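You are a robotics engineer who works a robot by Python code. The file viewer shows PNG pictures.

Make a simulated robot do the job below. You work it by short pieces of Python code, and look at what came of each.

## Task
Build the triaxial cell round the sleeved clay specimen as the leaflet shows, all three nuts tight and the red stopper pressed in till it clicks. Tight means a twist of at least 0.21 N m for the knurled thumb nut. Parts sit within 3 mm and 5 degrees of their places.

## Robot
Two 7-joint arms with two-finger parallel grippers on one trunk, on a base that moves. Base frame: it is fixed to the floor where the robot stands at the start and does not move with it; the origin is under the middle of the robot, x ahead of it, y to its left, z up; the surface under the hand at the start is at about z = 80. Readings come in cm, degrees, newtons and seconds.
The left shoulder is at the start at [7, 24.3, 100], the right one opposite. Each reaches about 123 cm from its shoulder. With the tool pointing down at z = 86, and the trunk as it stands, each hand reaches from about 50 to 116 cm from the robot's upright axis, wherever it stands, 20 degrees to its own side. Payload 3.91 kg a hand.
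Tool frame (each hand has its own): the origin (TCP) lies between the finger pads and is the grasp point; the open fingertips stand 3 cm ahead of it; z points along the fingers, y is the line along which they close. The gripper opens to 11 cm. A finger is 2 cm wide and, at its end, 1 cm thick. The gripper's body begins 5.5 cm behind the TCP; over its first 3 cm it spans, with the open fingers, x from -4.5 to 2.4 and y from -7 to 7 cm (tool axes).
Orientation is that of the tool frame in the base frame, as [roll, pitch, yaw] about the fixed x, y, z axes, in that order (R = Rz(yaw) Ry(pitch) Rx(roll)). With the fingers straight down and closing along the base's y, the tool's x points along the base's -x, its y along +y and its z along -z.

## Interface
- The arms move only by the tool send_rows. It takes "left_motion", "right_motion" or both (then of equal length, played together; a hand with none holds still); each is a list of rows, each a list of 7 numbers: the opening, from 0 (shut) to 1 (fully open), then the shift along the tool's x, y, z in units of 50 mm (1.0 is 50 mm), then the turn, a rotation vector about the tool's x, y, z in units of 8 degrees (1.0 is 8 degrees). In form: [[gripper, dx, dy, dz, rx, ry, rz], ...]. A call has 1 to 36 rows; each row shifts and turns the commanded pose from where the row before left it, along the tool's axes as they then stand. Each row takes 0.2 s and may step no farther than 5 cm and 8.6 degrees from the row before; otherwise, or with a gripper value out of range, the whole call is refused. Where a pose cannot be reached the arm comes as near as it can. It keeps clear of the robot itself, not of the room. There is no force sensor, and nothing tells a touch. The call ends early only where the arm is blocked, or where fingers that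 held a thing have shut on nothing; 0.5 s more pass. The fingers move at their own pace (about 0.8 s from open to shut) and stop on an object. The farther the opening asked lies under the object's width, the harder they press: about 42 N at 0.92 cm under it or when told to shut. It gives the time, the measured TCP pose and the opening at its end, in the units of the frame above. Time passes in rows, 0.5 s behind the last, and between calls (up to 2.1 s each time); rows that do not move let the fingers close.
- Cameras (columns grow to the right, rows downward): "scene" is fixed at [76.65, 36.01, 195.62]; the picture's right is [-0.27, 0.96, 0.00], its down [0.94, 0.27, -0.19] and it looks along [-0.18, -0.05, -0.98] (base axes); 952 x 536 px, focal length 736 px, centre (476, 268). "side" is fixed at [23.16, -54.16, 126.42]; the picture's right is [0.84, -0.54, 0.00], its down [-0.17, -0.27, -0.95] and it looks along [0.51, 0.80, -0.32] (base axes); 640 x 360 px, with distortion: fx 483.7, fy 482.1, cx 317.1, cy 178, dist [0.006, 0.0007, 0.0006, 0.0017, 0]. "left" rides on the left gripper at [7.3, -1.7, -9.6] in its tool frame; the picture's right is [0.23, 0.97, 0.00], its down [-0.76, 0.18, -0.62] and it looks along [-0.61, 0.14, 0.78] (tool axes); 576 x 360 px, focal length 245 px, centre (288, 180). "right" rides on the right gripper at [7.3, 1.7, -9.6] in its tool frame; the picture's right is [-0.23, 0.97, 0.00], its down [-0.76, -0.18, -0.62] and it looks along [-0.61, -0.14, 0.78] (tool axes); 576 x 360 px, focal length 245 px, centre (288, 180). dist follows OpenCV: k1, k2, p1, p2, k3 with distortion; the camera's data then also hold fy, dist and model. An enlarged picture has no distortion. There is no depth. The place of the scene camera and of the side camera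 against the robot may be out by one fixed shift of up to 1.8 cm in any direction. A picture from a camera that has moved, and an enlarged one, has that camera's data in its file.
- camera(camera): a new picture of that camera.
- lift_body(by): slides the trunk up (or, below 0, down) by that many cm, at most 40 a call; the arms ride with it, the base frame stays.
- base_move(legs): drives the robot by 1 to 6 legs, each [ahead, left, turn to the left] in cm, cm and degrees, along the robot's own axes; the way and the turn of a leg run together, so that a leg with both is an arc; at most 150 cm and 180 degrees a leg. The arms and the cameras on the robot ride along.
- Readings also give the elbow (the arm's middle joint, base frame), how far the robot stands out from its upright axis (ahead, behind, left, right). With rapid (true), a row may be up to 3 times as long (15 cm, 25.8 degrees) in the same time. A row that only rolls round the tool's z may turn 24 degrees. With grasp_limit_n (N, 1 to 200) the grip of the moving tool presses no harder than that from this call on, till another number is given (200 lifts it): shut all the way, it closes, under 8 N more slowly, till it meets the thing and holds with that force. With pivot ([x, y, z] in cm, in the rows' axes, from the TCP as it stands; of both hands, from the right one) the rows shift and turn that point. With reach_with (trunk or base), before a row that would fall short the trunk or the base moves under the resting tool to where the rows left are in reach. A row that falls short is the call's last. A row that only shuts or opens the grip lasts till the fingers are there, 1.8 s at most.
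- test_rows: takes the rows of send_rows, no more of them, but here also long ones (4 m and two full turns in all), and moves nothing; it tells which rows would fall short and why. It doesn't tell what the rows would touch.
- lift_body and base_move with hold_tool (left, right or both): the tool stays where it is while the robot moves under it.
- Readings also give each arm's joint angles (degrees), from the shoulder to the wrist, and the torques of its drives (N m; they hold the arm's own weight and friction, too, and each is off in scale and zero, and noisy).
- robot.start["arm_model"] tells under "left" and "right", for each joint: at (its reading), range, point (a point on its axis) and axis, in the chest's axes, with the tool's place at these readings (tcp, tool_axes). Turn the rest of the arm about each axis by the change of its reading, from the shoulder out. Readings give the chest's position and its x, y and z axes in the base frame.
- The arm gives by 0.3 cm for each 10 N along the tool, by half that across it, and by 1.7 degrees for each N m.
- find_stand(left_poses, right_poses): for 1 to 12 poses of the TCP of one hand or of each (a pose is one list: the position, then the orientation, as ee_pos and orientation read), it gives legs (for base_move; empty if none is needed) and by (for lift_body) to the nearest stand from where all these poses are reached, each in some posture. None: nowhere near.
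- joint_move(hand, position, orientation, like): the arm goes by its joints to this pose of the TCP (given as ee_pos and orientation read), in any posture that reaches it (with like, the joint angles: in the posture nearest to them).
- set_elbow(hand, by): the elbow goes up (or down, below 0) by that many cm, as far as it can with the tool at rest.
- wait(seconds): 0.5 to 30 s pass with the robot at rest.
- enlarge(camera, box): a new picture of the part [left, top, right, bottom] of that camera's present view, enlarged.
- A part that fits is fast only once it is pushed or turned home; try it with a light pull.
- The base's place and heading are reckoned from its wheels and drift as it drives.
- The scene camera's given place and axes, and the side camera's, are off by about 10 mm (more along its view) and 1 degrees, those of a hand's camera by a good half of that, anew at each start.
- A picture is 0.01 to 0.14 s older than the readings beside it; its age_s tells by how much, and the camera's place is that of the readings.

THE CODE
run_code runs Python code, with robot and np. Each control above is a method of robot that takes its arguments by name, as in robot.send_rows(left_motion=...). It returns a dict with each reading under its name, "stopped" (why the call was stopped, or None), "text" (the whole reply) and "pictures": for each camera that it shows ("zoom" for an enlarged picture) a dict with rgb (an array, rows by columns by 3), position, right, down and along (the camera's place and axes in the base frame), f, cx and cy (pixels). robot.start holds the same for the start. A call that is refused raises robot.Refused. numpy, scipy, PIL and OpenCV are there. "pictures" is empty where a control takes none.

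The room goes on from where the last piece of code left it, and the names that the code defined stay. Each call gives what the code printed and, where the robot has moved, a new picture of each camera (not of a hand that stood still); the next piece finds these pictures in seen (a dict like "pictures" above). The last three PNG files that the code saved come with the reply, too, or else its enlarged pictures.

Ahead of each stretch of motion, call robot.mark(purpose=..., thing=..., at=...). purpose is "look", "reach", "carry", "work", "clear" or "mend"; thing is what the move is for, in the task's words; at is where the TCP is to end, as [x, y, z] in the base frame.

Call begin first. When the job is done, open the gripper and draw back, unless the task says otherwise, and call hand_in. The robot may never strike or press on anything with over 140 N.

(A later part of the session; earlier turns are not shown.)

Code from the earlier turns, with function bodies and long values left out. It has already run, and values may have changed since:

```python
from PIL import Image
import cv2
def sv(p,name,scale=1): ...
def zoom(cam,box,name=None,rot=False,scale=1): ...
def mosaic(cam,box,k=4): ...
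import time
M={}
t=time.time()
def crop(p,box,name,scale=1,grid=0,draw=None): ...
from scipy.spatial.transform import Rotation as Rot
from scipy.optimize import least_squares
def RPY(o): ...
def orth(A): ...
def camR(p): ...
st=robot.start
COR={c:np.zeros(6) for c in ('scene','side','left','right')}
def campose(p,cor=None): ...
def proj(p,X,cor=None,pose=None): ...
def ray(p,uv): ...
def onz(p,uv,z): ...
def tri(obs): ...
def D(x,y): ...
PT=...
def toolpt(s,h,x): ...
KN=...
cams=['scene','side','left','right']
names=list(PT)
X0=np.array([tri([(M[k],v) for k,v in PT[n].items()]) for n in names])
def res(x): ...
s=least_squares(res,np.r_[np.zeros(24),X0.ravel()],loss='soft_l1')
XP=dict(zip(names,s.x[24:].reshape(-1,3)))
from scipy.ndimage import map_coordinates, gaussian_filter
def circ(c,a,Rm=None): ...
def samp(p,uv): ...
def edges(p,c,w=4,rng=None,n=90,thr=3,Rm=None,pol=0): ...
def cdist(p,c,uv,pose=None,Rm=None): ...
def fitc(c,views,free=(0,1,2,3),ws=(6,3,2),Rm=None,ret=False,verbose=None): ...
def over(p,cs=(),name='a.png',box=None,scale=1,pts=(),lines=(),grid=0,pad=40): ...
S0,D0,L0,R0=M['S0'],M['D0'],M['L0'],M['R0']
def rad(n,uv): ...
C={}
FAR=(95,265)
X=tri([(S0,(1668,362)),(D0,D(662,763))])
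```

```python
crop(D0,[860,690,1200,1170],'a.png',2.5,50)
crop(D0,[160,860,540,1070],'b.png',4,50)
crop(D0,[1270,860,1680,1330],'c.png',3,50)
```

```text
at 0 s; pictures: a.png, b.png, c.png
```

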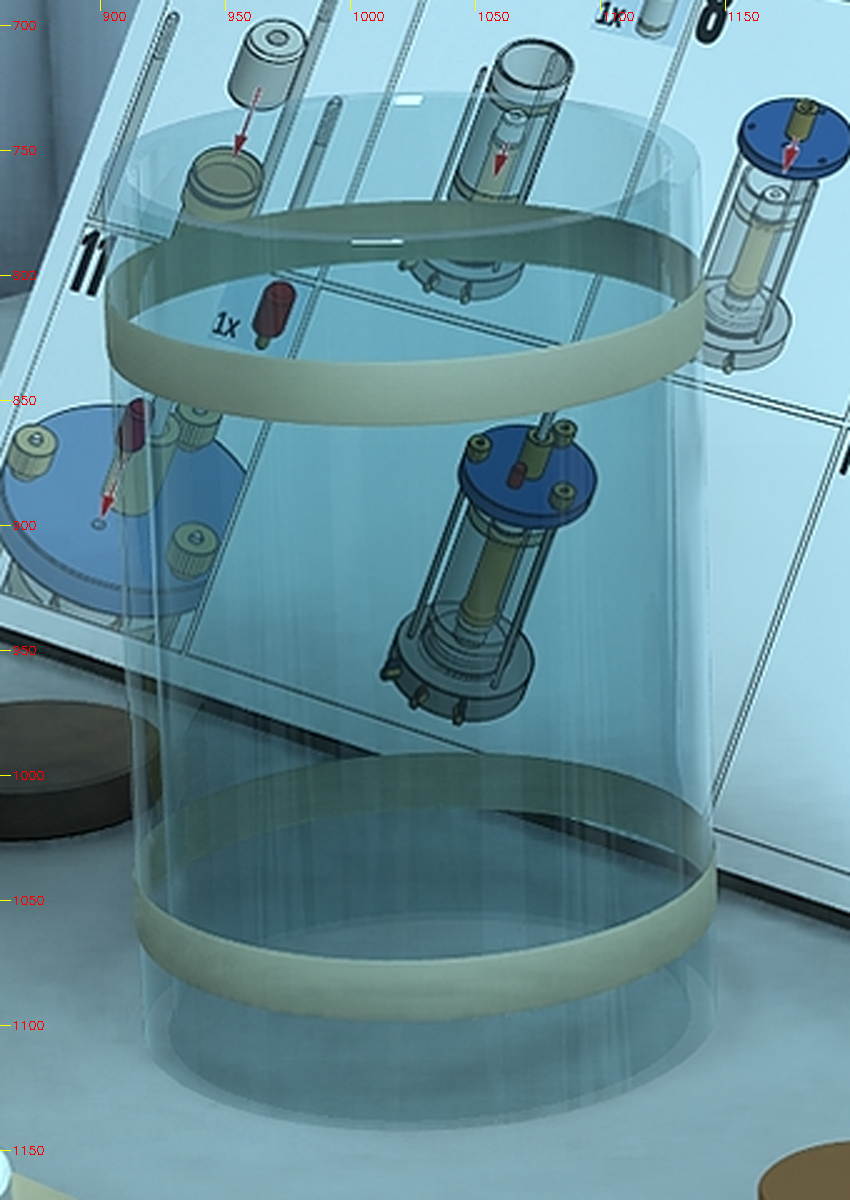

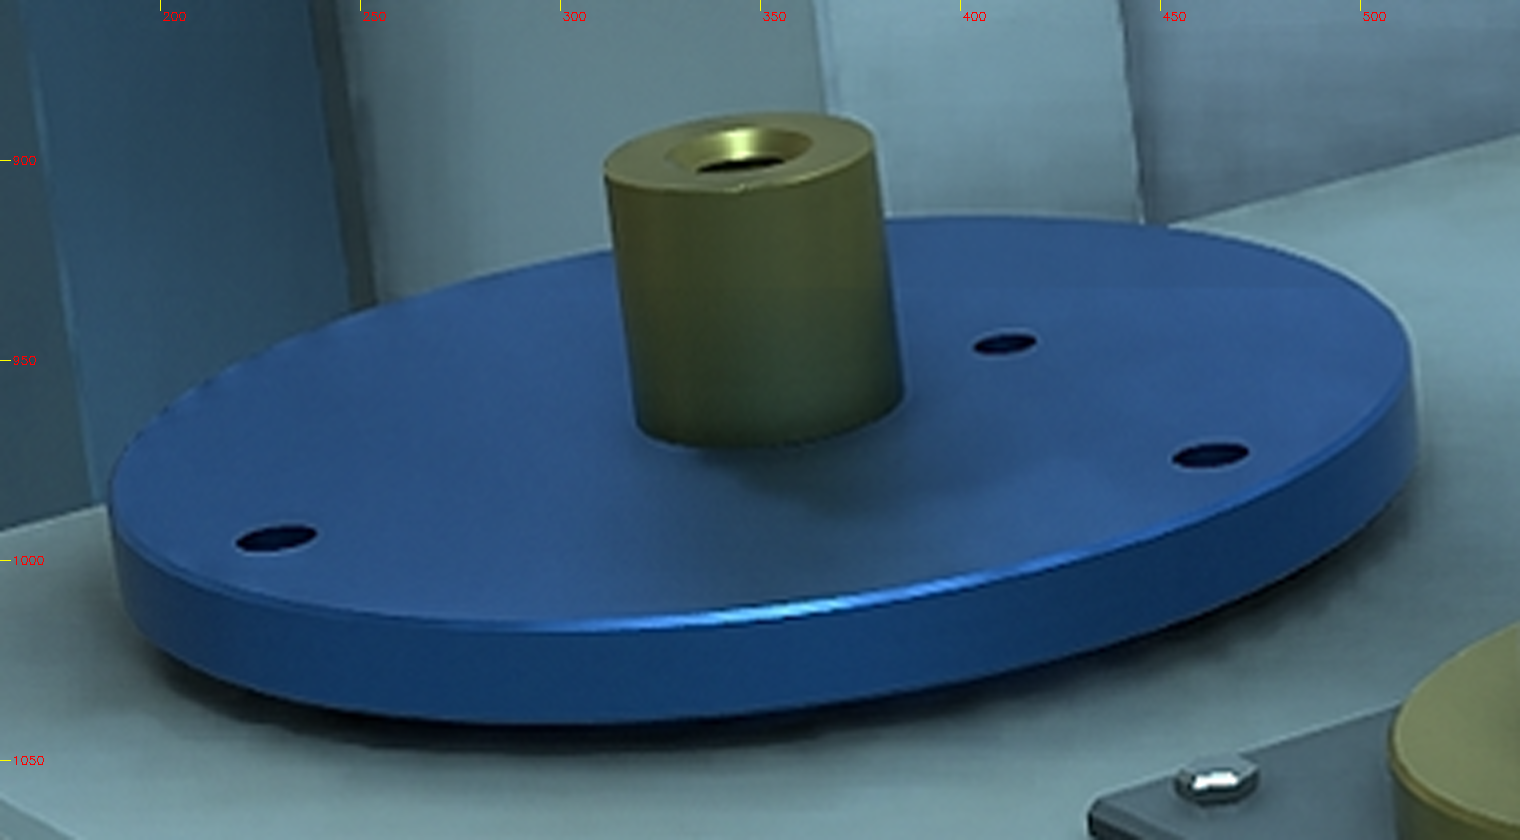

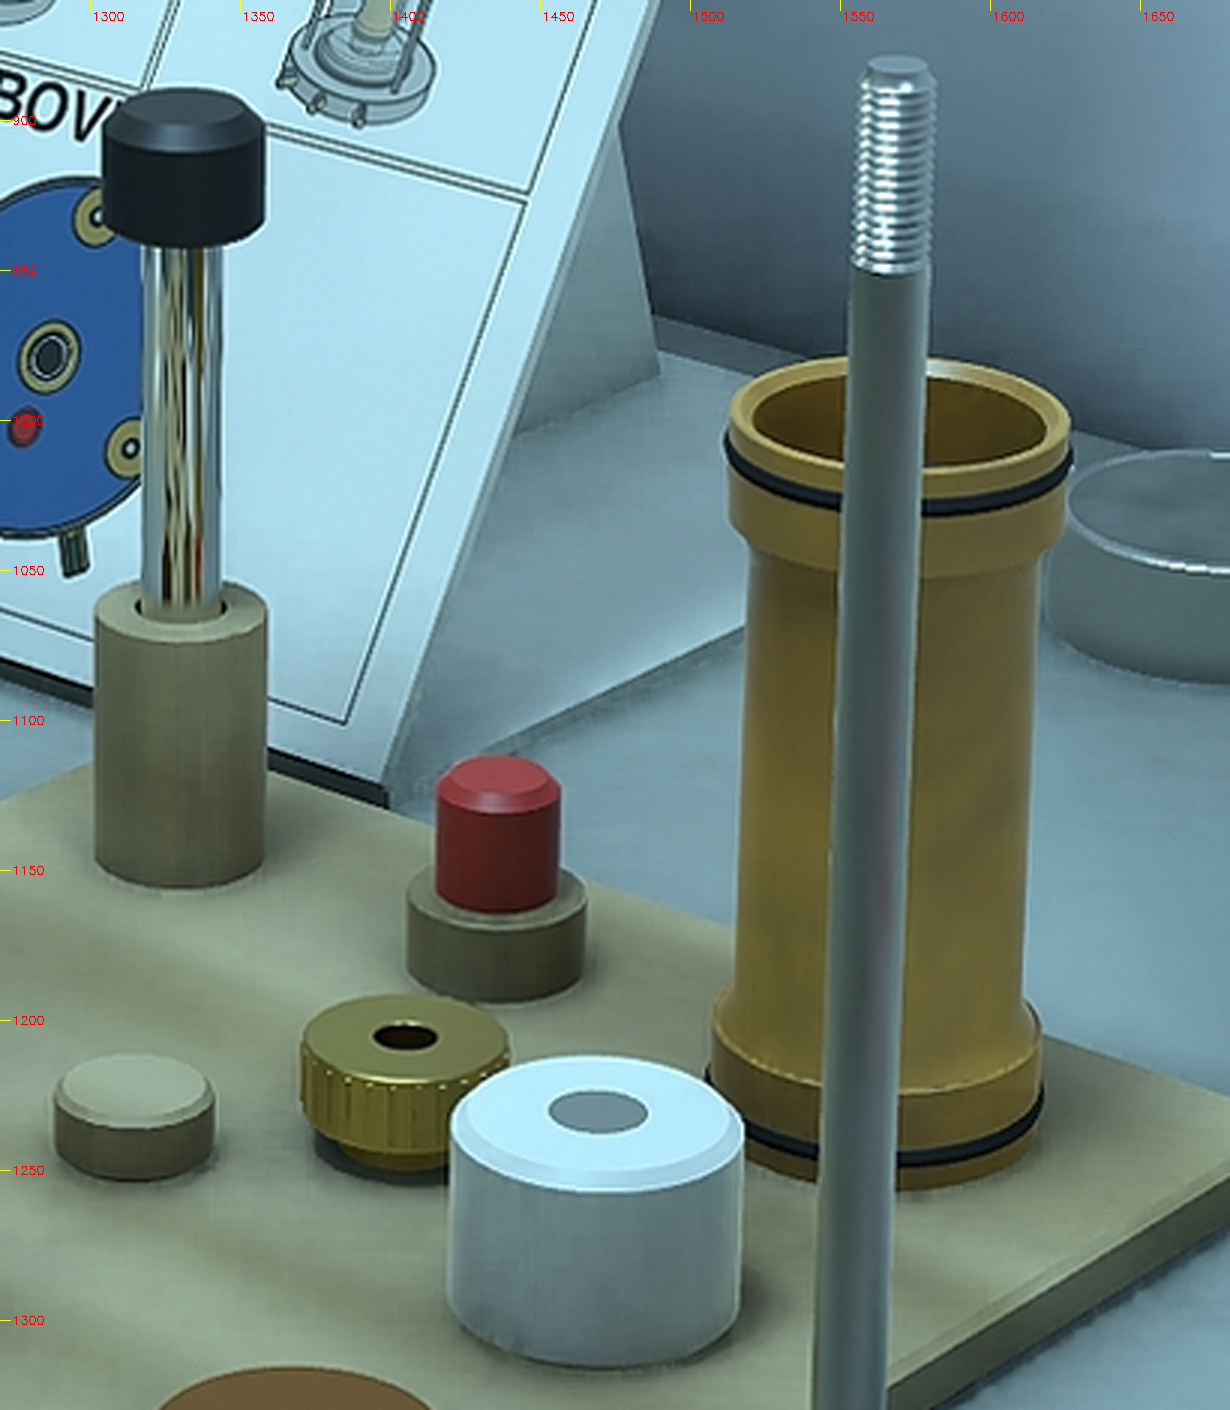

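```python
def zfront(p,c,r,uv,far=False):
    """height where the pixel's ray meets the upright cylinder (near side)"""
    P,d=ray(p,uv); o=P[:2]-np.asarray(c[:2]); a=d[:2]@d[:2]; b=o@d[:2]; k=b*b-a*(o@o-r*r)
    t=(-b+(1 if far else -1)*np.sqrt(max(k,0)))/a; return round(float(P[2]+t*d[2]),3)
A=lambda x,y:(860+x/2.5,690+y/2.5); B=lambda x,y:(160+x/4,860+y/4); Cc=lambda x,y:(1270+x/3,860+y/3)
def fitpts(c,obs,free=(0,1,2,3)):
    c=np.array(c,float); free=list(free)
    def f(x):
        cc=c.copy(); cc[free]=x
        return np.concatenate([cdist(p,cc,np.array(e,float)) for p,e in obs])
    s=least_squares(f,c[free]); c[free]=s.x; print('  res',s.fun.round(1)); return c
c=fitpts([71,45,95,5.5],[(D0,[A(105,300),A(400,363),A(707,270),A(420,201)]),(L0,[(750,308),(595,460),(924,470),(775,599)])]); print(c)
C['band']=fitc(c,[(D0,),(L0,)],verbose='band top',ws=(3,2))
cy=C['band']
c=fitpts([*cy[:2],97,5.5],[(D0,[A(400,243),A(408,93),A(104,180),A(702,160)]),(L0,[(576,500),(928,500),(775,640)])]); print('cyl top',c)
for nm,uv in (('top',A(400,243)),('band t',A(400,363)),('band b',A(400,424)),('b2t',A(430,959)),('b2b',A(430,1020)),('bot',A(430,1129))): print(nm,zfront(D0,cy,cy[3]-.03,uv))
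C['cyli']=fitc([*cy[:2],97,4.95],[(S0,),(L0,)],verbose='cyl in',ws=(6,3,2))
C['lid']=fitc([47.77,75.99,81.55,8.1],[(S0,FAR),(D0,FAR),(L0,FAR)],verbose='lid',ws=(8,4,2))
C['bush']=fitc([*XP['bush'],1.65],[(S0,),(D0,FAR)],verbose='bush')
C['bushi']=fitc([*XP['bush'],.9],[(S0,),(D0,)],verbose='bushi',ws=(3,2))
C['bushh']=fitc([*XP['bush']-[0,0,.3],.62],[(S0,None,1)],free=(0,1,3),verbose='bushh',ws=(3,2))
C['h1']=fitc([*XP['h1'],.48],[(S0,None,1),(D0,None,1)],verbose='h1',ws=(3,2))
C['vent']=fitc([*XP['vent'],.4],[(S0,None,1),(D0,None,1)],verbose='vent',ws=(3,2))
C['h2']=fitc([*onz(S0,(3293.5,438.5),81.54),.48],[(S0,None,1)],free=(0,1,3),verbose='h2',ws=(3,2))
C['h3']=fitc([*onz(D0,B(277,538),81.56),.48],[(D0,None,1)],free=(0,1,3),verbose='h3',ws=(3,2))
print('lid bottom',zfront(D0,C['lid'],C['lid'][3],B(780,709)))
for n in ('h1','h2','h3','vent'):
    v=C[n][:2]-C['lid'][:2]; print(n,np.hypot(*v),np.degrees(np.arctan2(v[1],v[0])))
for n in 'ABC':
    C['rod'+n]=fitc([*XP['rod'+n],.3],[(S0,),(D0,FAR),(R0,)],verbose='rod'+n,ws=(2,1.5))
    v=C['rod'+n][:2]-C['spig'][:2]; print(n,np.hypot(*v),np.degrees(np.arctan2(v[1],v[0])))
X=tri([(S0,(1724,813)),(D0,Cc(185,106))]); C['ram']=fitc([*X,.85],[(S0,),(D0,FAR)],verbose='ram',ws=(3,2))
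C['ramo']=fitc([*X-[0,0,.3],1.2],[(S0,FAR,1)],free=(2,3),verbose='ramo',ws=(3,2))
print('ram knob bottom',zfront(D0,X,1.2,Cc(185,248)),'holder top',zfront(D0,X,1.3,Cc(182,642)),'bot',zfront(D0,X,1.3,Cc(180,887)), 'dia',82/164*2.4)
X=tri([(S0,(1580,811)),(D0,Cc(499,776))]); C['stop']=fitc([*X,.75],[(S0,),(D0,FAR)],verbose='stop',ws=(3,2))
C['stopo']=fitc([*X-[0,0,.2],.95],[(S0,FAR)],free=(2,3),verbose='stopo',ws=(3,2))
print('stop knob bottom',zfront(D0,X,.92,Cc(497,912)),'holder top',zfront(D0,X,1.35,Cc(497,932)),'bot',zfront(D0,X,1.35,Cc(497,1000)))
sp=C['speci']
print('spec', [zfront(D0,sp,r,Cc(*uv)) for r,uv in ((2.25,(930,478)),(2.25,(930,574)),(2.25,(915,1093)),(2.25,(905,1189)))], 'dias', np.array([340,290])/340*4.5)
print('clay top',fitc([*sp[:2],90,1.95],[(S0,FAR),(L0,(150,210))],free=(2,),verbose='clay',ws=(6,3,2)))
print('cap bottom',zfront(D0,C['cap'],1.9,Cc(595,1365)))
E=lambda x,y:(850+x/2.5,1100+y/2.5)
print('stA bottom',zfront(D0,C['stA'],1.9,E(1296,703)),'stB bottom',zfront(D0,C['stB'],1.9,E(894,246)))
print('nut knurl bottom',zfront(D0,C['nut1'],1.4,E(856,934)),'hub',zfront(D0,C['nut1'],.9,E(856,946)))
print('spig r',fitc([*C['spig'][:2],82.2,4.85],[(D0,(-80,80)),(S0,(-80,80))],free=(3,),ws=(3,2)))
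print('ped r',fitc([*C['spig'][:2],83.61,1.9],[(D0,(-80,80)),(S0,(-80,80))],free=(3,),ws=(3,2)))
print('board',[onz(S0,uv,80.8) for uv in ((1323,139),(1844,142),(1834,905),(1289,899))])
print('table edge',[onz(S0,uv,80) for uv in ((150,70),(2700,90),(3306,140),(3390,1330))])
print('rails',[onz(S0,uv,81.8) for uv in ((1595,154),(1587,459),(1746,156),(1741,461))])
print('tray',[onz(S0,uv,82.5) for uv in ((380,180),(605,330),(420,580),(192,412))])
print('leaf1',onz(S0,(1746,945),80.2),onz(S0,(2850,958),80.2))
```

```text
res [-3.2 -1.2  1.4 -0.4  4.6 -3.5 -2.1  3.2]
[71.882 43.7   94.497  5.614]
band top [71.884 43.688 94.565  5.586] [(69, 0.6), (32, 0.91)]
  res [ 0.1 -1.2  0.  -0.9  0.3 -0.1  1. ]
cyl top [72.084 43.761 96.686  5.517]
top 96.737
band t 94.538
band b 93.409
b2t 83.166
b2b 81.962
bot 79.791
cyl in [71.944 43.733 96.887  4.903] [(80, 0.22), (71, 0.5)]
lid [47.74  76.022 81.491  8.162] [(72, 0.3), (78, 0.25), (0, None)]
bush [47.751 76.004 85.141  1.691] [(90, 0.24), (90, 0.25)]
bushi [47.742 76.019 85.152  0.934] [(83, 0.24), (83, 0.22)]
bushh [47.759 75.995 84.915  0.63 ] [(90, 0.24)]
h1 [52.197 70.881 81.538  0.477] [(90, 0.24), (90, 0.22)]
vent [51.012 76.952 81.525  0.408] [(90, 0.23), (90, 0.29)]
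h2 [48.823 82.729 81.54   0.479] [(90, 0.23)]
h3 [41.211 74.131 81.56   0.466] [(90, 0.23)]
lid bottom 80.21
h1 6.805020101901613 -49.07566453451298
h2 6.793678798827874 80.82340652112538
h3 6.797325477289917 -163.84381325262586
vent 3.402124572718655 15.857923267509934
rodA [ 73.548 -11.198 102.912   0.299] [(58, 0.81), (90, 0.25), (89, 0.17)]
A 6.773667183731958 -92.7034332749455
rodB [ 68.827   0.217 102.885   0.316] [(88, 0.26), (90, 0.16), (0, None)]
B 6.855984262504175 137.31455014554223
rodC [ 80.123  -1.823 102.803   0.295] [(89, 0.2), (22, 0.5), (23, 0.87)]
C 6.778284475080177 22.63612725801389
ram [79.582 29.29  92.53   0.901] [(90, 0.08), (89, 0.27)]
ramo [79.592 29.285 92.025  1.198] [(90, 0.24)]
ram knob bottom 90.775 holder top 84.691 bot 80.772 dia 1.2
stop [81.256 23.493 83.728  0.701] [(90, 0.2), (90, 0.24)]
stopo [81.237 23.505 83.613  0.898] [(90, 0.22)]
stop knob bottom 82.005 holder top 81.889 bot 80.827
spec [91.084, 89.731, 82.211, 80.785] dias [4.5   3.838]
clay [82.699 16.64  89.768  1.95 ] [(73, 0.5), (90, 0.02)]
clay top [82.699 16.64  89.768  1.95 ]
cap bottom 80.918
stA bottom 80.886 stB bottom 81.794
nut knurl bottom 81.328 hub 80.835
spig r [73.867 -4.432 82.2    4.846]
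ped r [73.867 -4.432 83.61   1.901]
board [array([59.024,  5.268, 80.8  ]), array([53.247, 25.326, 80.8  ]), array([81.917, 33.56 , 80.8  ]), array([87.647, 13.511, 80.8  ])]
table edge [array([ 69.677, -41.754,  80.   ]), array([41.296, 57.686, 80.   ]), array([36.471, 81.376, 80.   ]), array([80.242, 93.614, 80.   ])]
rails [array([56.71 , 16.095, 81.8  ]), array([68.374, 19.473, 81.8  ]), array([55.097, 21.862, 81.8  ]), array([66.75 , 25.243, 81.8  ])]
tray [array([ 71.412, -29.558,  82.5  ]), array([ 74.501, -18.826,  82.5  ]), array([ 85.661, -22.177,  82.5  ]), array([ 82.108, -33.169,  82.5  ])]
leaf1 [84.336 30.749 80.2  ] [72.793 71.222 80.2  ]
at 0 s; pictures: none, as the robot has not moved
```

```python
def boxlines(s,h,x0,x1,y0,y1,z0,z1):
    V=[[x,y,z] for x in (x0,x1) for y in (y0,y1) for z in (z0,z1)]; L=[]
    for i in range(8):
        for j in range(i):
            if bin(i^j).count('1')==1: L.append((toolpt(s,h,V[i]),toolpt(s,h,V[j])))
    return L
def grip_lines(s,h):
    w=s[h+'_width']/2
    return boxlines(s,h,-2.4,2.4,-5.7,5.7,-5.5,-10.5)+boxlines(s,h,-4.5,-2.4,-1.6,1.6,-6.5,-10.5)+boxlines(s,h,-1,1,w,w+1,3,.7)+boxlines(s,h,-1,1,-w,-w-1,3,.7)+boxlines(s,h,-1.2,1.2,w,w+1.5,-5.5,.7)+boxlines(s,h,-1.2,1.2,-w,-w-1.5,-5.5,.7)
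over(D0,[],'a.png',box=[600,0,1050,720],scale=1.8,lines=grip_lines(st,'left'))
over(D0,[],'b.png',box=[2000,0,2800,880],scale=1.4,lines=grip_lines(st,'right'))
over(S0,[],'c.png',box=[2050,80,2700,680],scale=1.8,lines=grip_lines(st,'left'))
print(robot.find_stand(left_poses=[[58.9,19.4,84.6,180,0,112],[69,-6.4,108,180,0,112],[73.9,-4.4,89,180,0,80],[75,0.7,122,180,0,170],[47.7,76,85,180,0,180],[81,23.5,85,180,0,200]]))
```

```text
{'stopped': None, 'text': 'legs: []\nby: 0.0', 'legs': [], 'by': 0.0, 'pictures': {}}
at 0 s; pictures: scene, side, a.png, b.png, c.png
```

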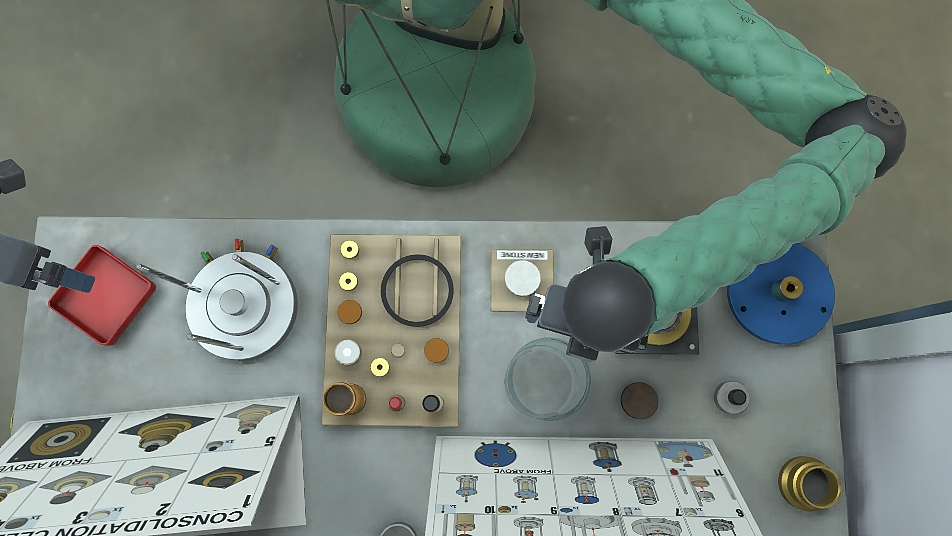

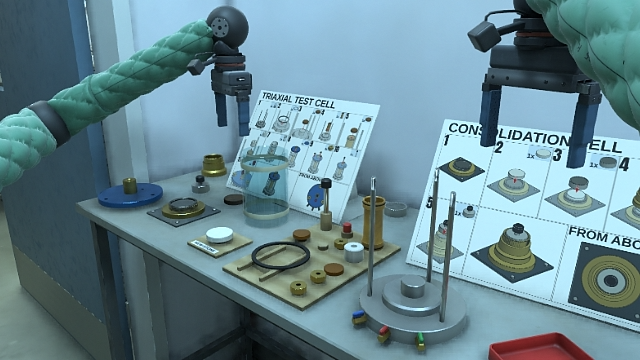

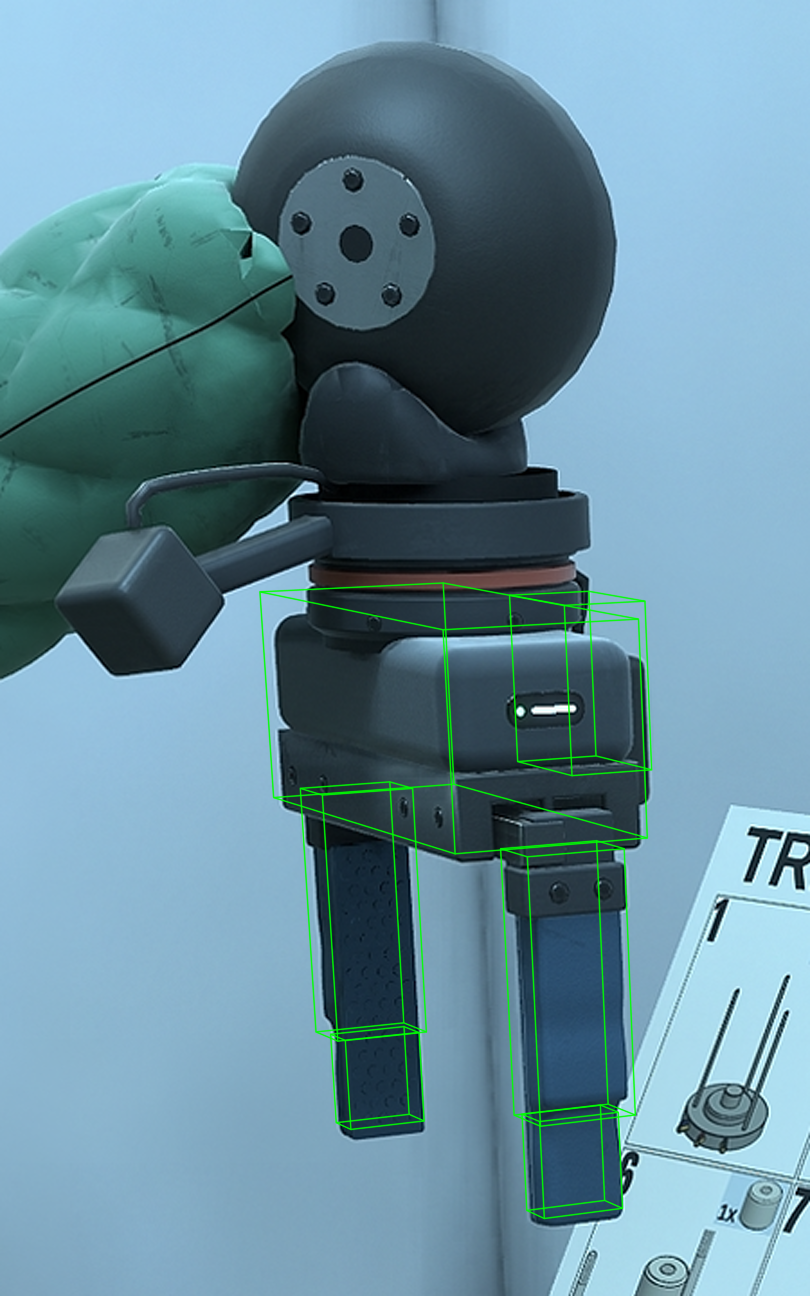

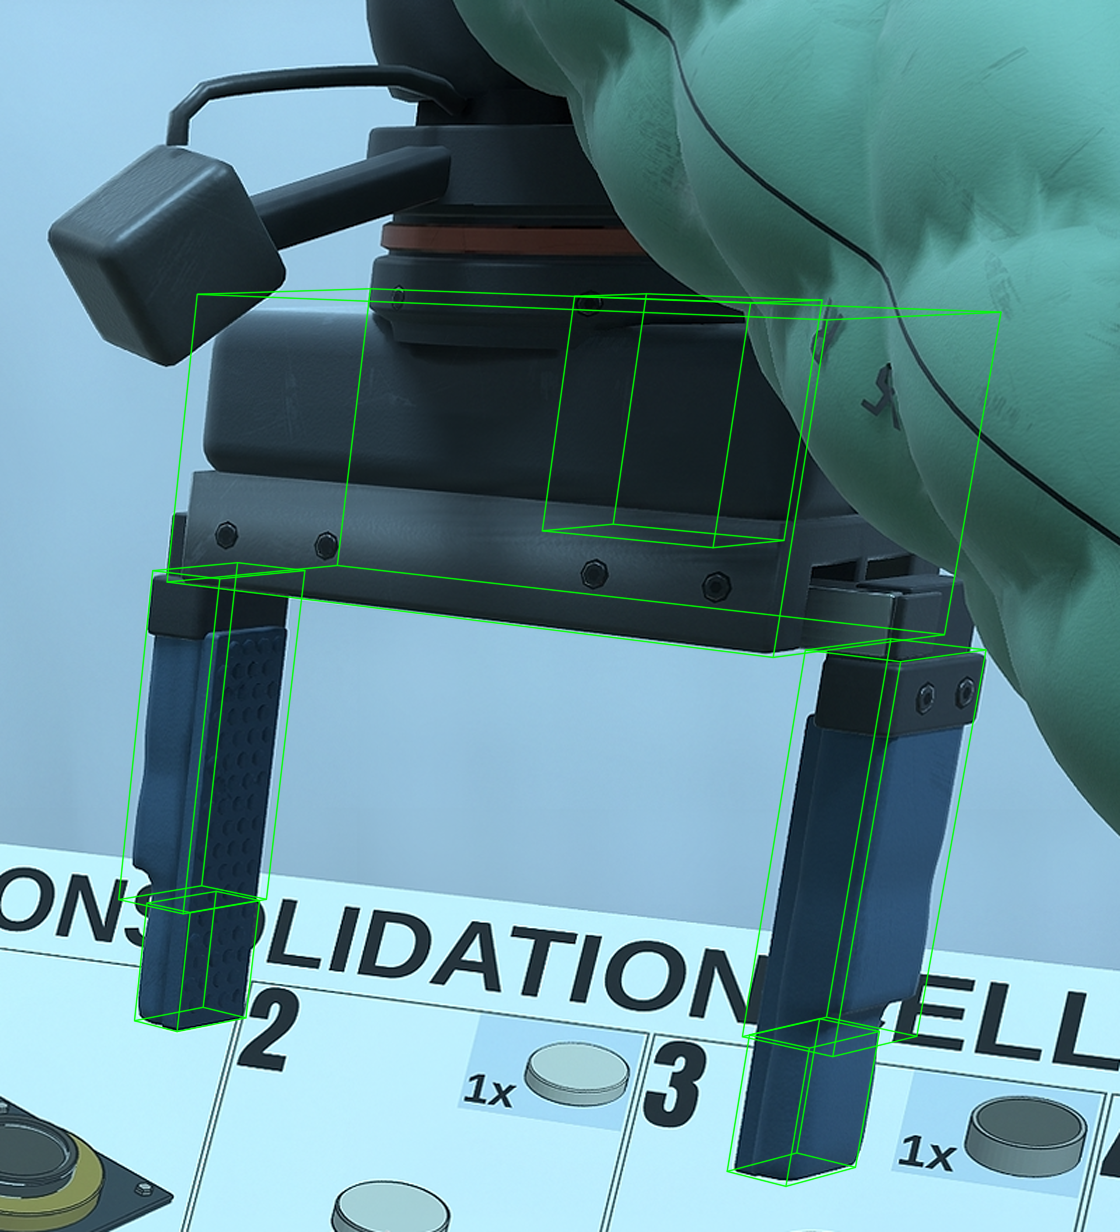

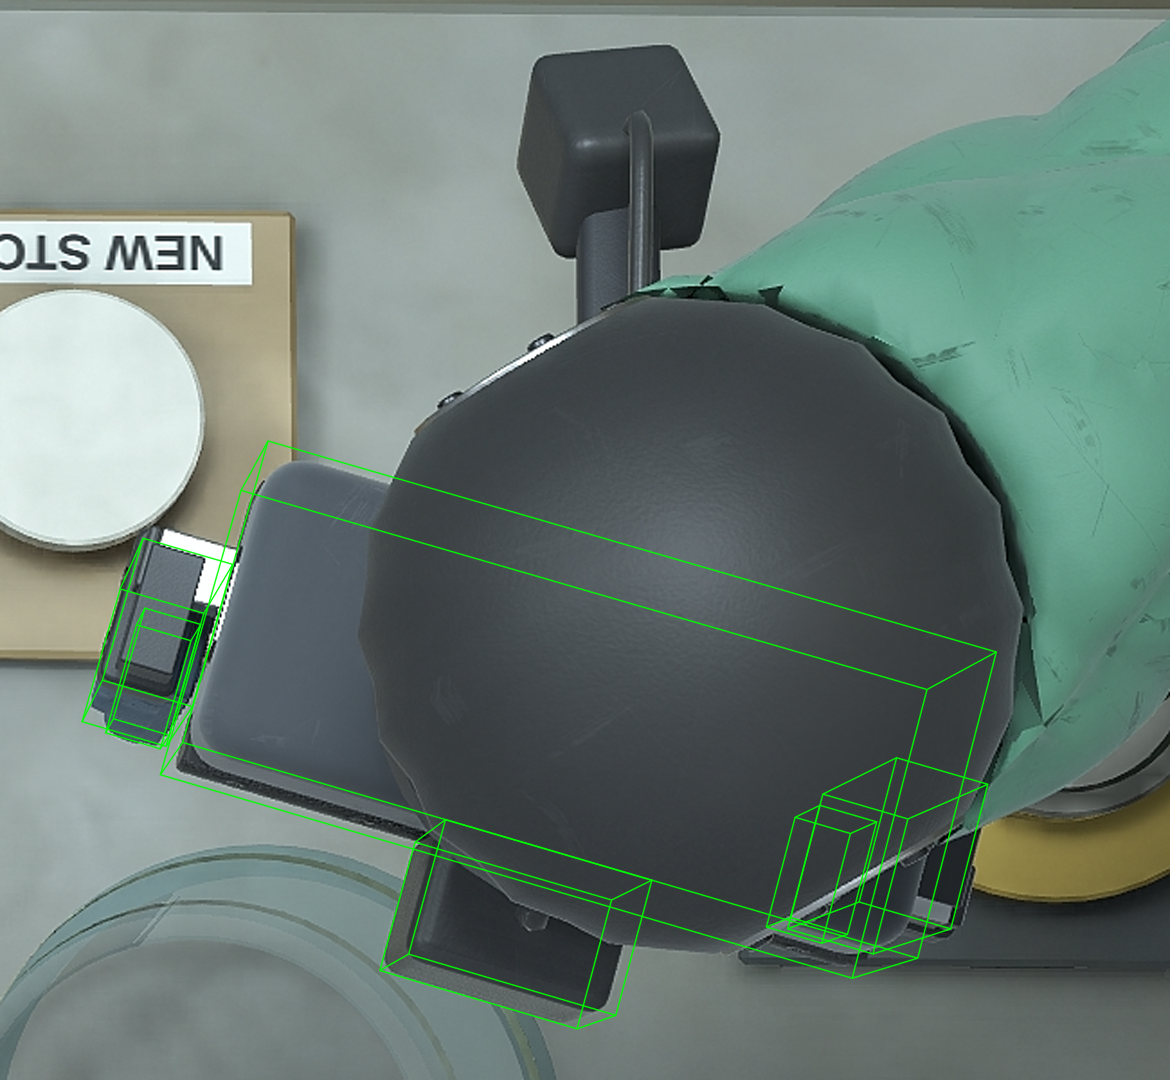

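```python
from scipy.interpolate import PchipInterpolator
LOG=[]
def down(yaw): return RPY([180,0,yaw])
CMD={'p':np.array(st['left_ee_pos'],float),'R':down(180.),'g':11.0,'yaw':180.}
S=st
def show(r):
    global S
    S=r; R=RPY(r['left_orientation'])
    e=np.array(r['left_ee_pos'])-CMD['p']; er=np.degrees(Rot.from_matrix(R@CMD['R'].T).as_rotvec())
    print('t',r['time_s'],'stopped',r['stopped'],'pos',r['left_ee_pos'],'ori',r['left_orientation'],'w',r['left_width'])
    print('   meas-cmd',e,er,'q',r['left_joint angles'],'tq',r['left_joint torques'],'elbow',r['left_elbow'],'chest',r['chest position'],r['robot x, y, heading'])
    LOG.append((dict(CMD),{k:v for k,v in r.items() if k!='pictures'}))
def torows(poses):
    p,R=CMD['p'],CMD['R']; rows=[]
    for q,Q,g,_ in poses:
        rows.append([float(np.clip(g/11,0,1))]+list(map(float,R.T@(q-p)/5))+list(map(float,np.degrees(Rot.from_matrix(R.T@Q).as_rotvec())/8)))
        p,R=q,Q
    return rows
def plan(wps,v=3.6,acc=1.0,blend=4.0,w=7.5,vend=0.4,v0=0.5):
    """wps: (x,y,z,yaw,opening[,speed to this point[,tilt rotvec]]); corners are rounded"""
    tilt0=np.degrees(Rot.from_matrix(CMD['R']@down(CMD['yaw']).T).as_rotvec())
    W=[np.r_[CMD['p'],CMD['yaw'],CMD['g'],tilt0]]; V=[]
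    for a in wps:
        W.append(np.r_[a[:5],a[6] if len(a)>6 else W[-1][5:8]]); V.append(a[5] if len(a)>5 and a[5] else v)
    W=np.array(W,float); n=len(W); Ls=np.linalg.norm(np.diff(W[:,:3],axis=0),axis=1)+1e-9
    bl=blend if np.ndim(blend) else [blend]*(n-2)
    pts=[W[0]]; vs=[V[0]]
    for i in range(1,n):
        if i<n-1:
            b=bl[i-1]; a=W[i]+(W[i-1]-W[i])*min(b/Ls[i-1],.5 if i>1 else .9); c=W[i]+(W[i+1]-W[i])*min(b/Ls[i],.5 if i<n-2 else .9)
        else: a=W[i]
        s0=pts[-1]
        for t in np.linspace(0,1,60)[1:]: pts.append(s0+(a-s0)*t); vs.append(V[i-1])
        if i<n-1:
            for t in np.linspace(0,1,30)[1:]: pts.append((1-t)**2*a+2*t*(1-t)*W[i]+t*t*c); vs.append(V[i-1]+(V[i]-V[i-1])*t)
    pts=np.array(pts); vs=np.array(vs); d=np.diff(pts,axis=0)
    ds=np.maximum(np.linalg.norm(d[:,:3],axis=1),np.hypot(d[:,3],np.linalg.norm(d[:,5:8],axis=1))/w*v)+1e-7
    vs[0]=min(vs[0],v0); vs[-1]=min(vs[-1],vend)
    for i in range(len(ds)): vs[i+1]=min(vs[i+1],np.sqrt(vs[i]**2+2*acc*ds[i]))
    for i in range(len(ds))[::-1]: vs[i]=min(vs[i],np.sqrt(vs[i+1]**2+2*acc*ds[i]))
    T=np.r_[0,np.cumsum(2*ds/(vs[1:]+vs[:-1]))]; N=max(1,int(np.ceil(T[-1]-.02)))
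    out=np.stack([np.interp(np.linspace(0,T[-1],N+1)[1:],T,pts[:,k]) for k in range(8)],1)
    return [(o[:3],Rot.from_rotvec(np.radians(o[5:8])).as_matrix()@down(o[3]),o[4],o[3]) for o in out]
def play(poses,quiet=False,**kw):
    global S
    for i in range(0,len(poses),36):
        part=poses[i:i+36]
        r=robot.send_rows(left_motion=torows(part),**kw)
        CMD.update(p=part[-1][0],R=part[-1][1],g=part[-1][2],yaw=part[-1][3])
        S=r
        if not quiet or r['stopped']: show(r)
        if r['stopped']: print(r['text']); raise RuntimeError('stopped')
    return r
def test(poses): print(len(poses),'rows:',robot.test_rows(left_motion=torows(poses[:36]))['text'])
def grip(g,n=1): return [(CMD['p'],CMD['R'],g,CMD['yaw'])]*n
def u(a): return np.array([np.cos(np.radians(a)),np.sin(np.radians(a))])
gp=C['ringo'][:2]+5.31*u(202.3)
robot.mark(purpose="reach",thing="sealing ring",at=[float(gp[0]),float(gp[1]),84.7])
r=robot.lift_body(by=30,hold_tool="left"); show(r); print(r['text'])
```

```text
t 5.2 stopped None pos [65.15, 45.13, 105.34] ori [-179.9, -0.1, 180.0] w 11.01
   meas-cmd [ 0.01 -0.06 -0.01] [-0.1  0.1  0. ] q [72.7, 74.5, -75.8, 116.8, 84.5, -89.5, 41.7] tq [27.46, 11.31, 18.65, 2.1, 0.09, -0.21, -0.41] elbow [24.2, 75.38, 125.73] chest [1.04, 0.3, 129.85] [-0.06, 0.14, 0.1]
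time_s: 5.2
left_ee_pos: [65.15, 45.13, 105.34]
left_orientation: [-179.9, -0.1, 180.0]
left_width: 11.01
left_joint angles: [72.7, 74.5, -75.8, 116.8, 84.5, -89.5, 41.7]
left_joint torques: [27.46, 11.31, 18.65, 2.1, 0.09, -0.21, -0.41]
left_elbow: [24.2, 75.38, 125.73]
right_ee_pos: [77.7, -18.82, 142.22]
right_orientation: [-179.8, -0.2, -180.0]
right_width: 11.01
right_joint angles: [101.4, 39.0, -70.7, 93.9, -78.7, 115.3, -121.2]
right_joint torques: [41.44, -1.85, 16.17, -1.44, 0.16, 0.46, -0.13]
right_elbow: [50.02, -55.53, 139.85]
trunk travel left (down, up): [-74.5, 19.5]
robot x, y, heading: [-0.06, 0.14, 0.1]
stands out: [84.1, 27.0, 84.4, 64.8]
chest position: [1.04, 0.3, 129.85]
chest axes: [[1.0, 0.0, -0.009], [0.0, 1.0, -0.002], [0.009, 0.002, 1.0]]
at 5 s; pictures: scene, right, side
```

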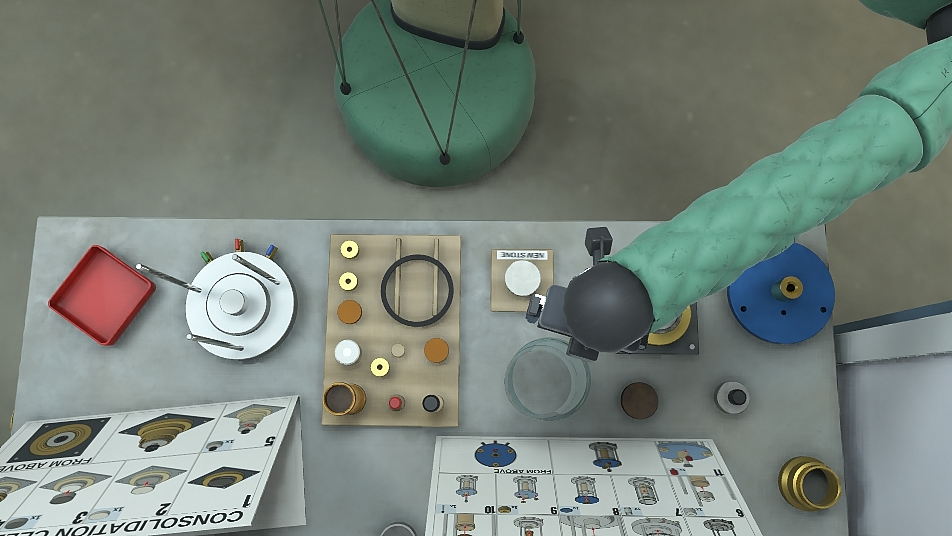

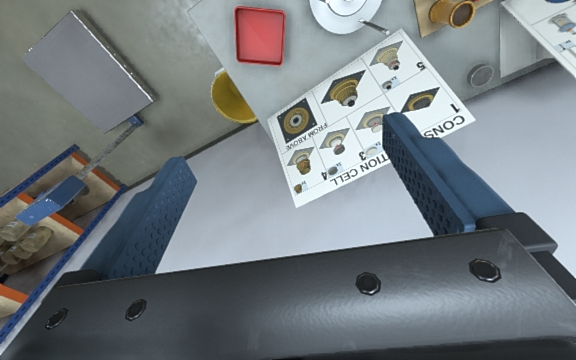

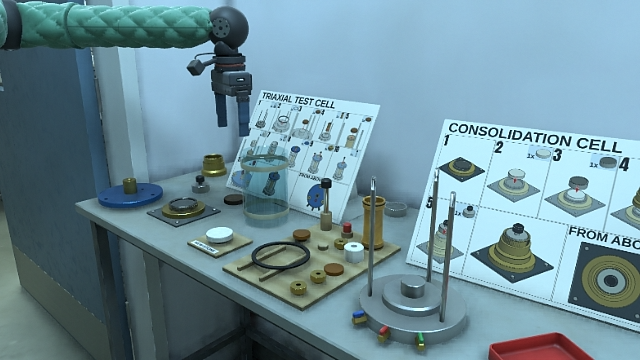

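```python
M['R1']=mosaic('right',[180,0,576,200],4); M['R1']['S']=S
M['L0']['S']=st; M['R0']['S']=st
def rel(p,s,h='left'):
    R=RPY(s[h+'_orientation']); return R.T@(p['position']-np.array(s[h+'_ee_pos']))
print(rel(M['R1'],S,'right'), rel(robot.camera(camera='left')['pictures']['left'],S))
P=plan([(*gp,99,112.3,3),(*gp,87,112.3,3)],blend=8); test(P)
r=play(P)
M['L1']=mosaic('left',[0,0,576,270],3); M['L1']['S']=S; print(rel(M['L1'],S))
M['D1']=mosaic('side',[160,90,350,300],5); M['D1']['S']=S
over(M['L1'],[C[k] for k in ('ringo','ringi','stA','stB','nut1','nut2','nut3','capd')],'a.png',box=[0,0,1728,810],lines=grip_lines(S,'left')[24:48])
over(M['D1'],[C['ringo']],'b.png',box=[0,0,950,1050],scale=1.3,lines=grip_lines(S,'left')[24:48])
```

```text
[ 7.454  1.576 -9.69 ] [ 7.187 -1.607 -9.615]
15 rows: every row is in reach
t 9.3 stopped None pos [58.75, 19.15, 87.14] ori [-179.6, 0.0, 112.5] w 2.9
   meas-cmd [-0.174 -0.246  0.14 ] [-0.152  0.37   0.2  ] q [63.8, 52.7, -88.1, 123.2, 66.0, -82.8, 4.3] tq [34.62, 9.62, 16.15, 7.34, 0.04, -0.29, -0.32] elbow [39.02, 65.07, 114.46] chest [1.28, 0.1, 129.85] [-0.06, 0.14, 0.1]
[ 7.38  -1.708 -9.668]
at 9 s; pictures: scene, left, side, a.png, b.png
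```

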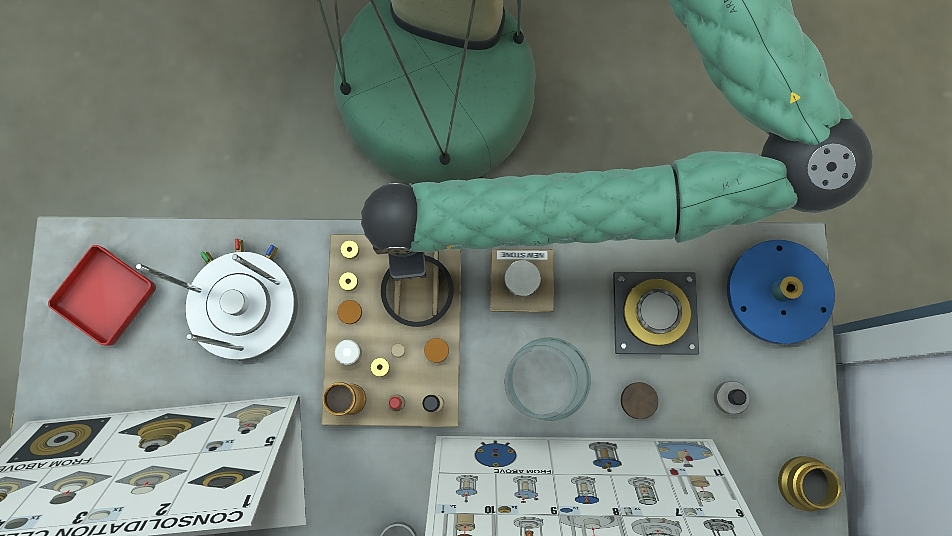

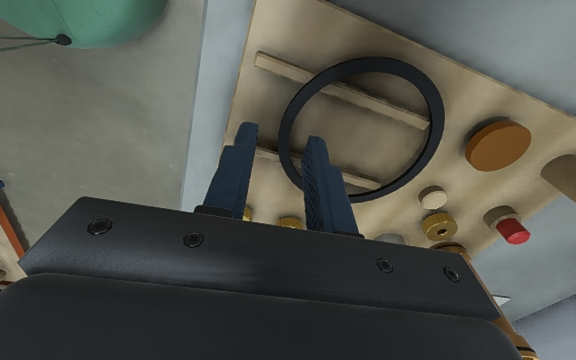

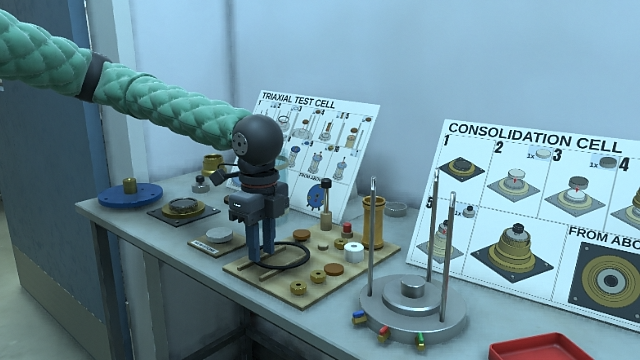

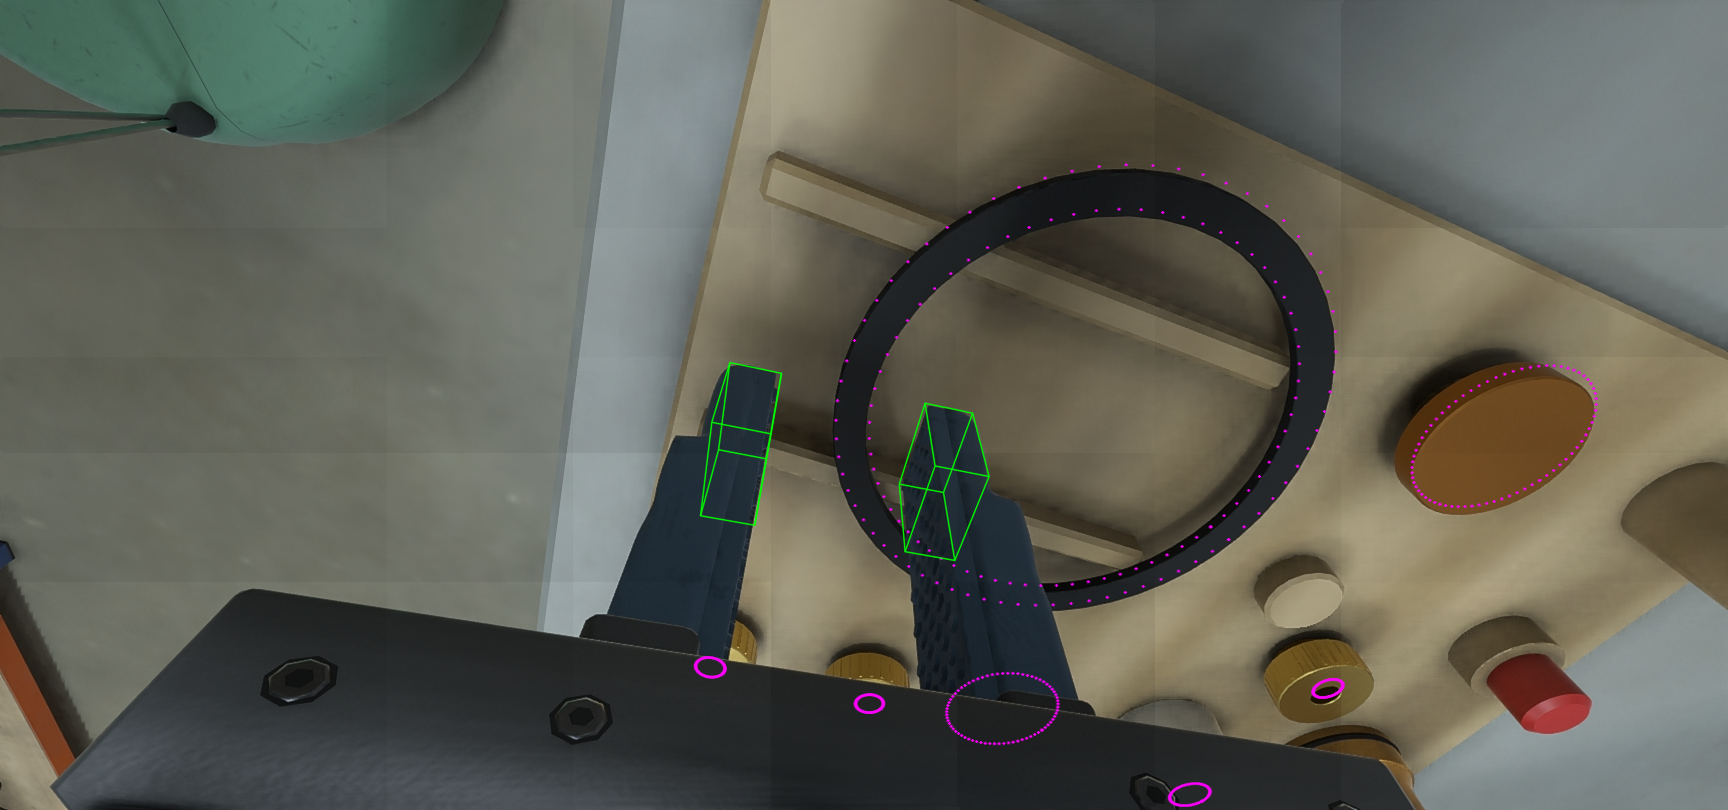

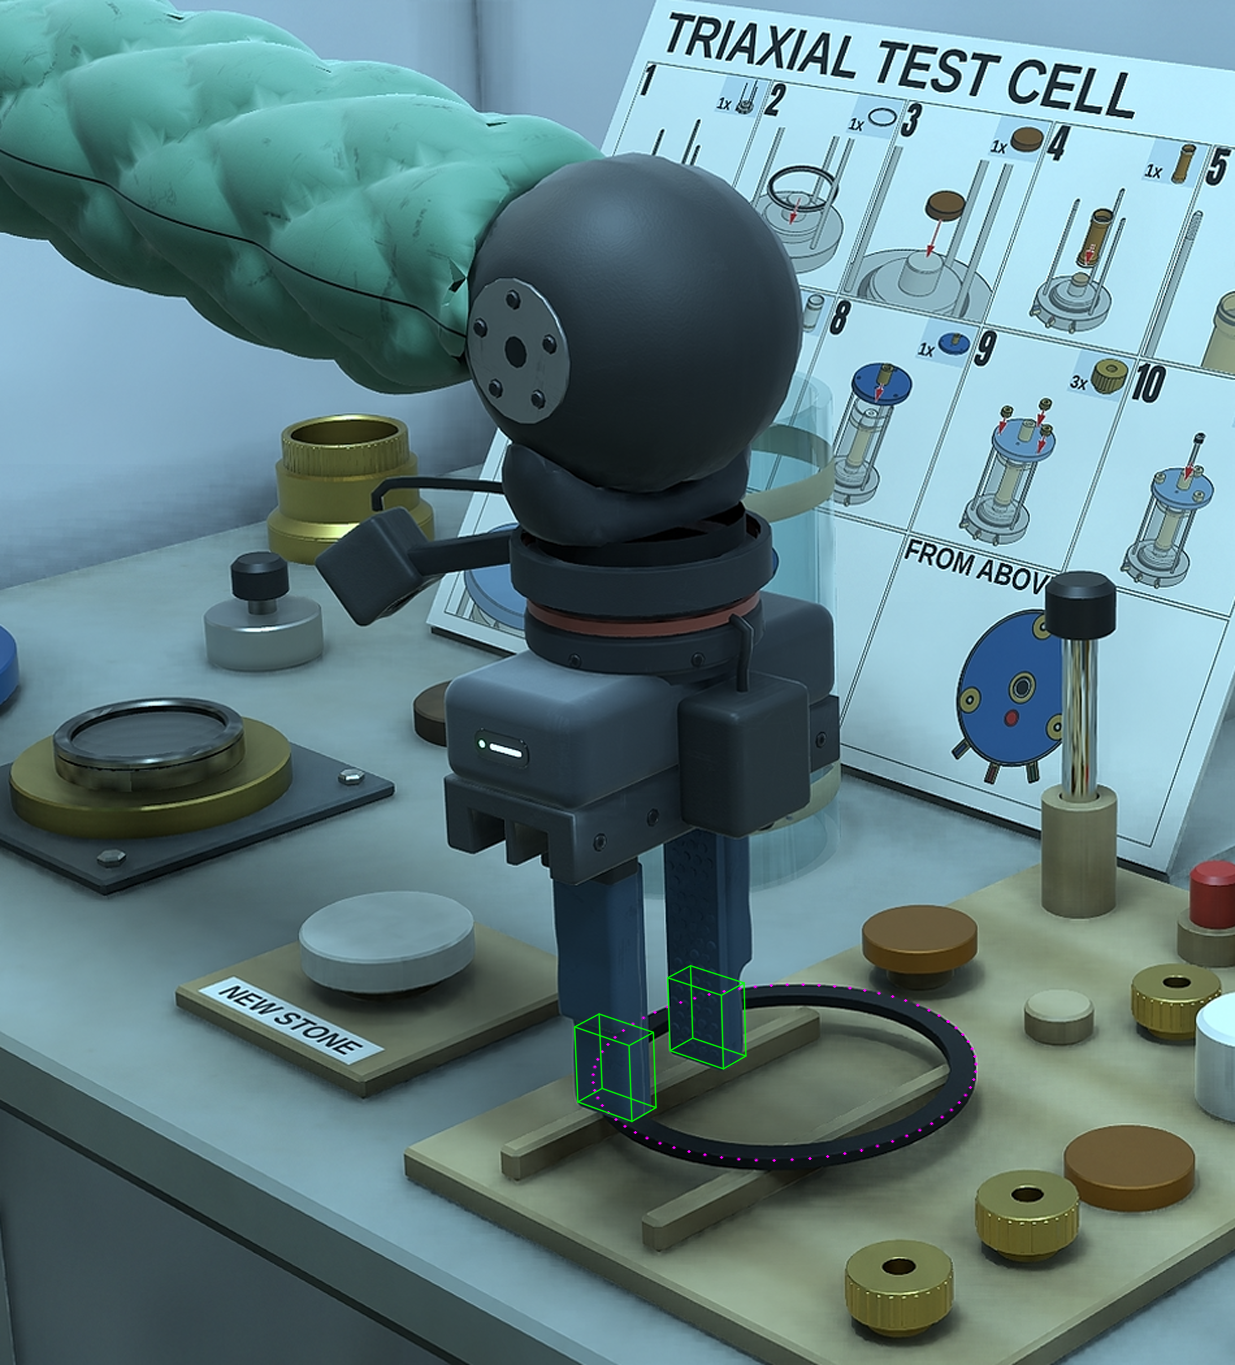

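```python
r=robot.camera(camera='left'); print(r.keys(), r['text']); print(r['pictures']['left']['position'],M['L1']['position'],seen['left']['position'])
r=robot.enlarge(camera='left',box=[300,50,492,170]); print(r.keys())
az=np.radians(13.2)
CAMR=orth(np.array([[0.2284,-0.7617,-0.6064],[0.9736,0.1787,0.1422],[0,-0.6228,0.7824]])); CAMP=np.array([7.3,-1.71,-9.6])
def toolfromcam(p):
    R=camR(p)@CAMR.T; return p['position']-R@CAMP,Rot.from_matrix(R).as_euler('xyz',degrees=True)
for k in ('L0','L1'): print(toolfromcam(M[k]),M[k]['S']['left_ee_pos'],M[k]['S']['left_orientation'])
print(toolfromcam(r['pictures']['zoom']))
M['L1b']=mosaic('left',[200,30,576,270],3)
a=M['L1']['rgb'][90:810,600:1728].astype(np.float32).mean(2); b=M['L1b']['rgb'].astype(np.float32).mean(2)
print(cv2.phaseCorrelate(a[:420,450:],b[:420,450:],cv2.createHanningWindow((678,420),cv2.CV_32F)))
M['S1']=mosaic('scene',[480,230,850,430],4)
over(M['R1'],[C['plate'],C['spig'],C['speci']],'a.png',box=[0,0,1584,800],pts=[XP[n] for n in XP if n[0]=='l'])
sv(M['S1'],'b.png')
```

```text
dict_keys(['stopped', 'text', 'taken', 'pictures']) taken
[54.41 25.34 96.82] [54.41 25.34 96.82] [54.41 25.34 96.82]
dict_keys(['stopped', 'text', '3.00 times; it has an f, cx and cy of its own', 'pictures'])
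(array([ 65.182,  45.256, 105.296]), array([-179.971,   -0.104, -179.993])) [65.14, 45.19, 105.35] [-180.0, -0.1, 180.0]
(array([58.732, 19.225, 87.213]), array([-179.706,    0.01 ,  112.441])) [58.75, 19.15, 87.14] [-179.6, 0.0, 112.5]
(array([58.732, 19.225, 87.213]), array([-179.706,    0.01 ,  112.441]))
((0.01735945419983409, 0.025962024758570124), 0.9242512189802319)
at 9 s; pictures: a.png, b.png
```

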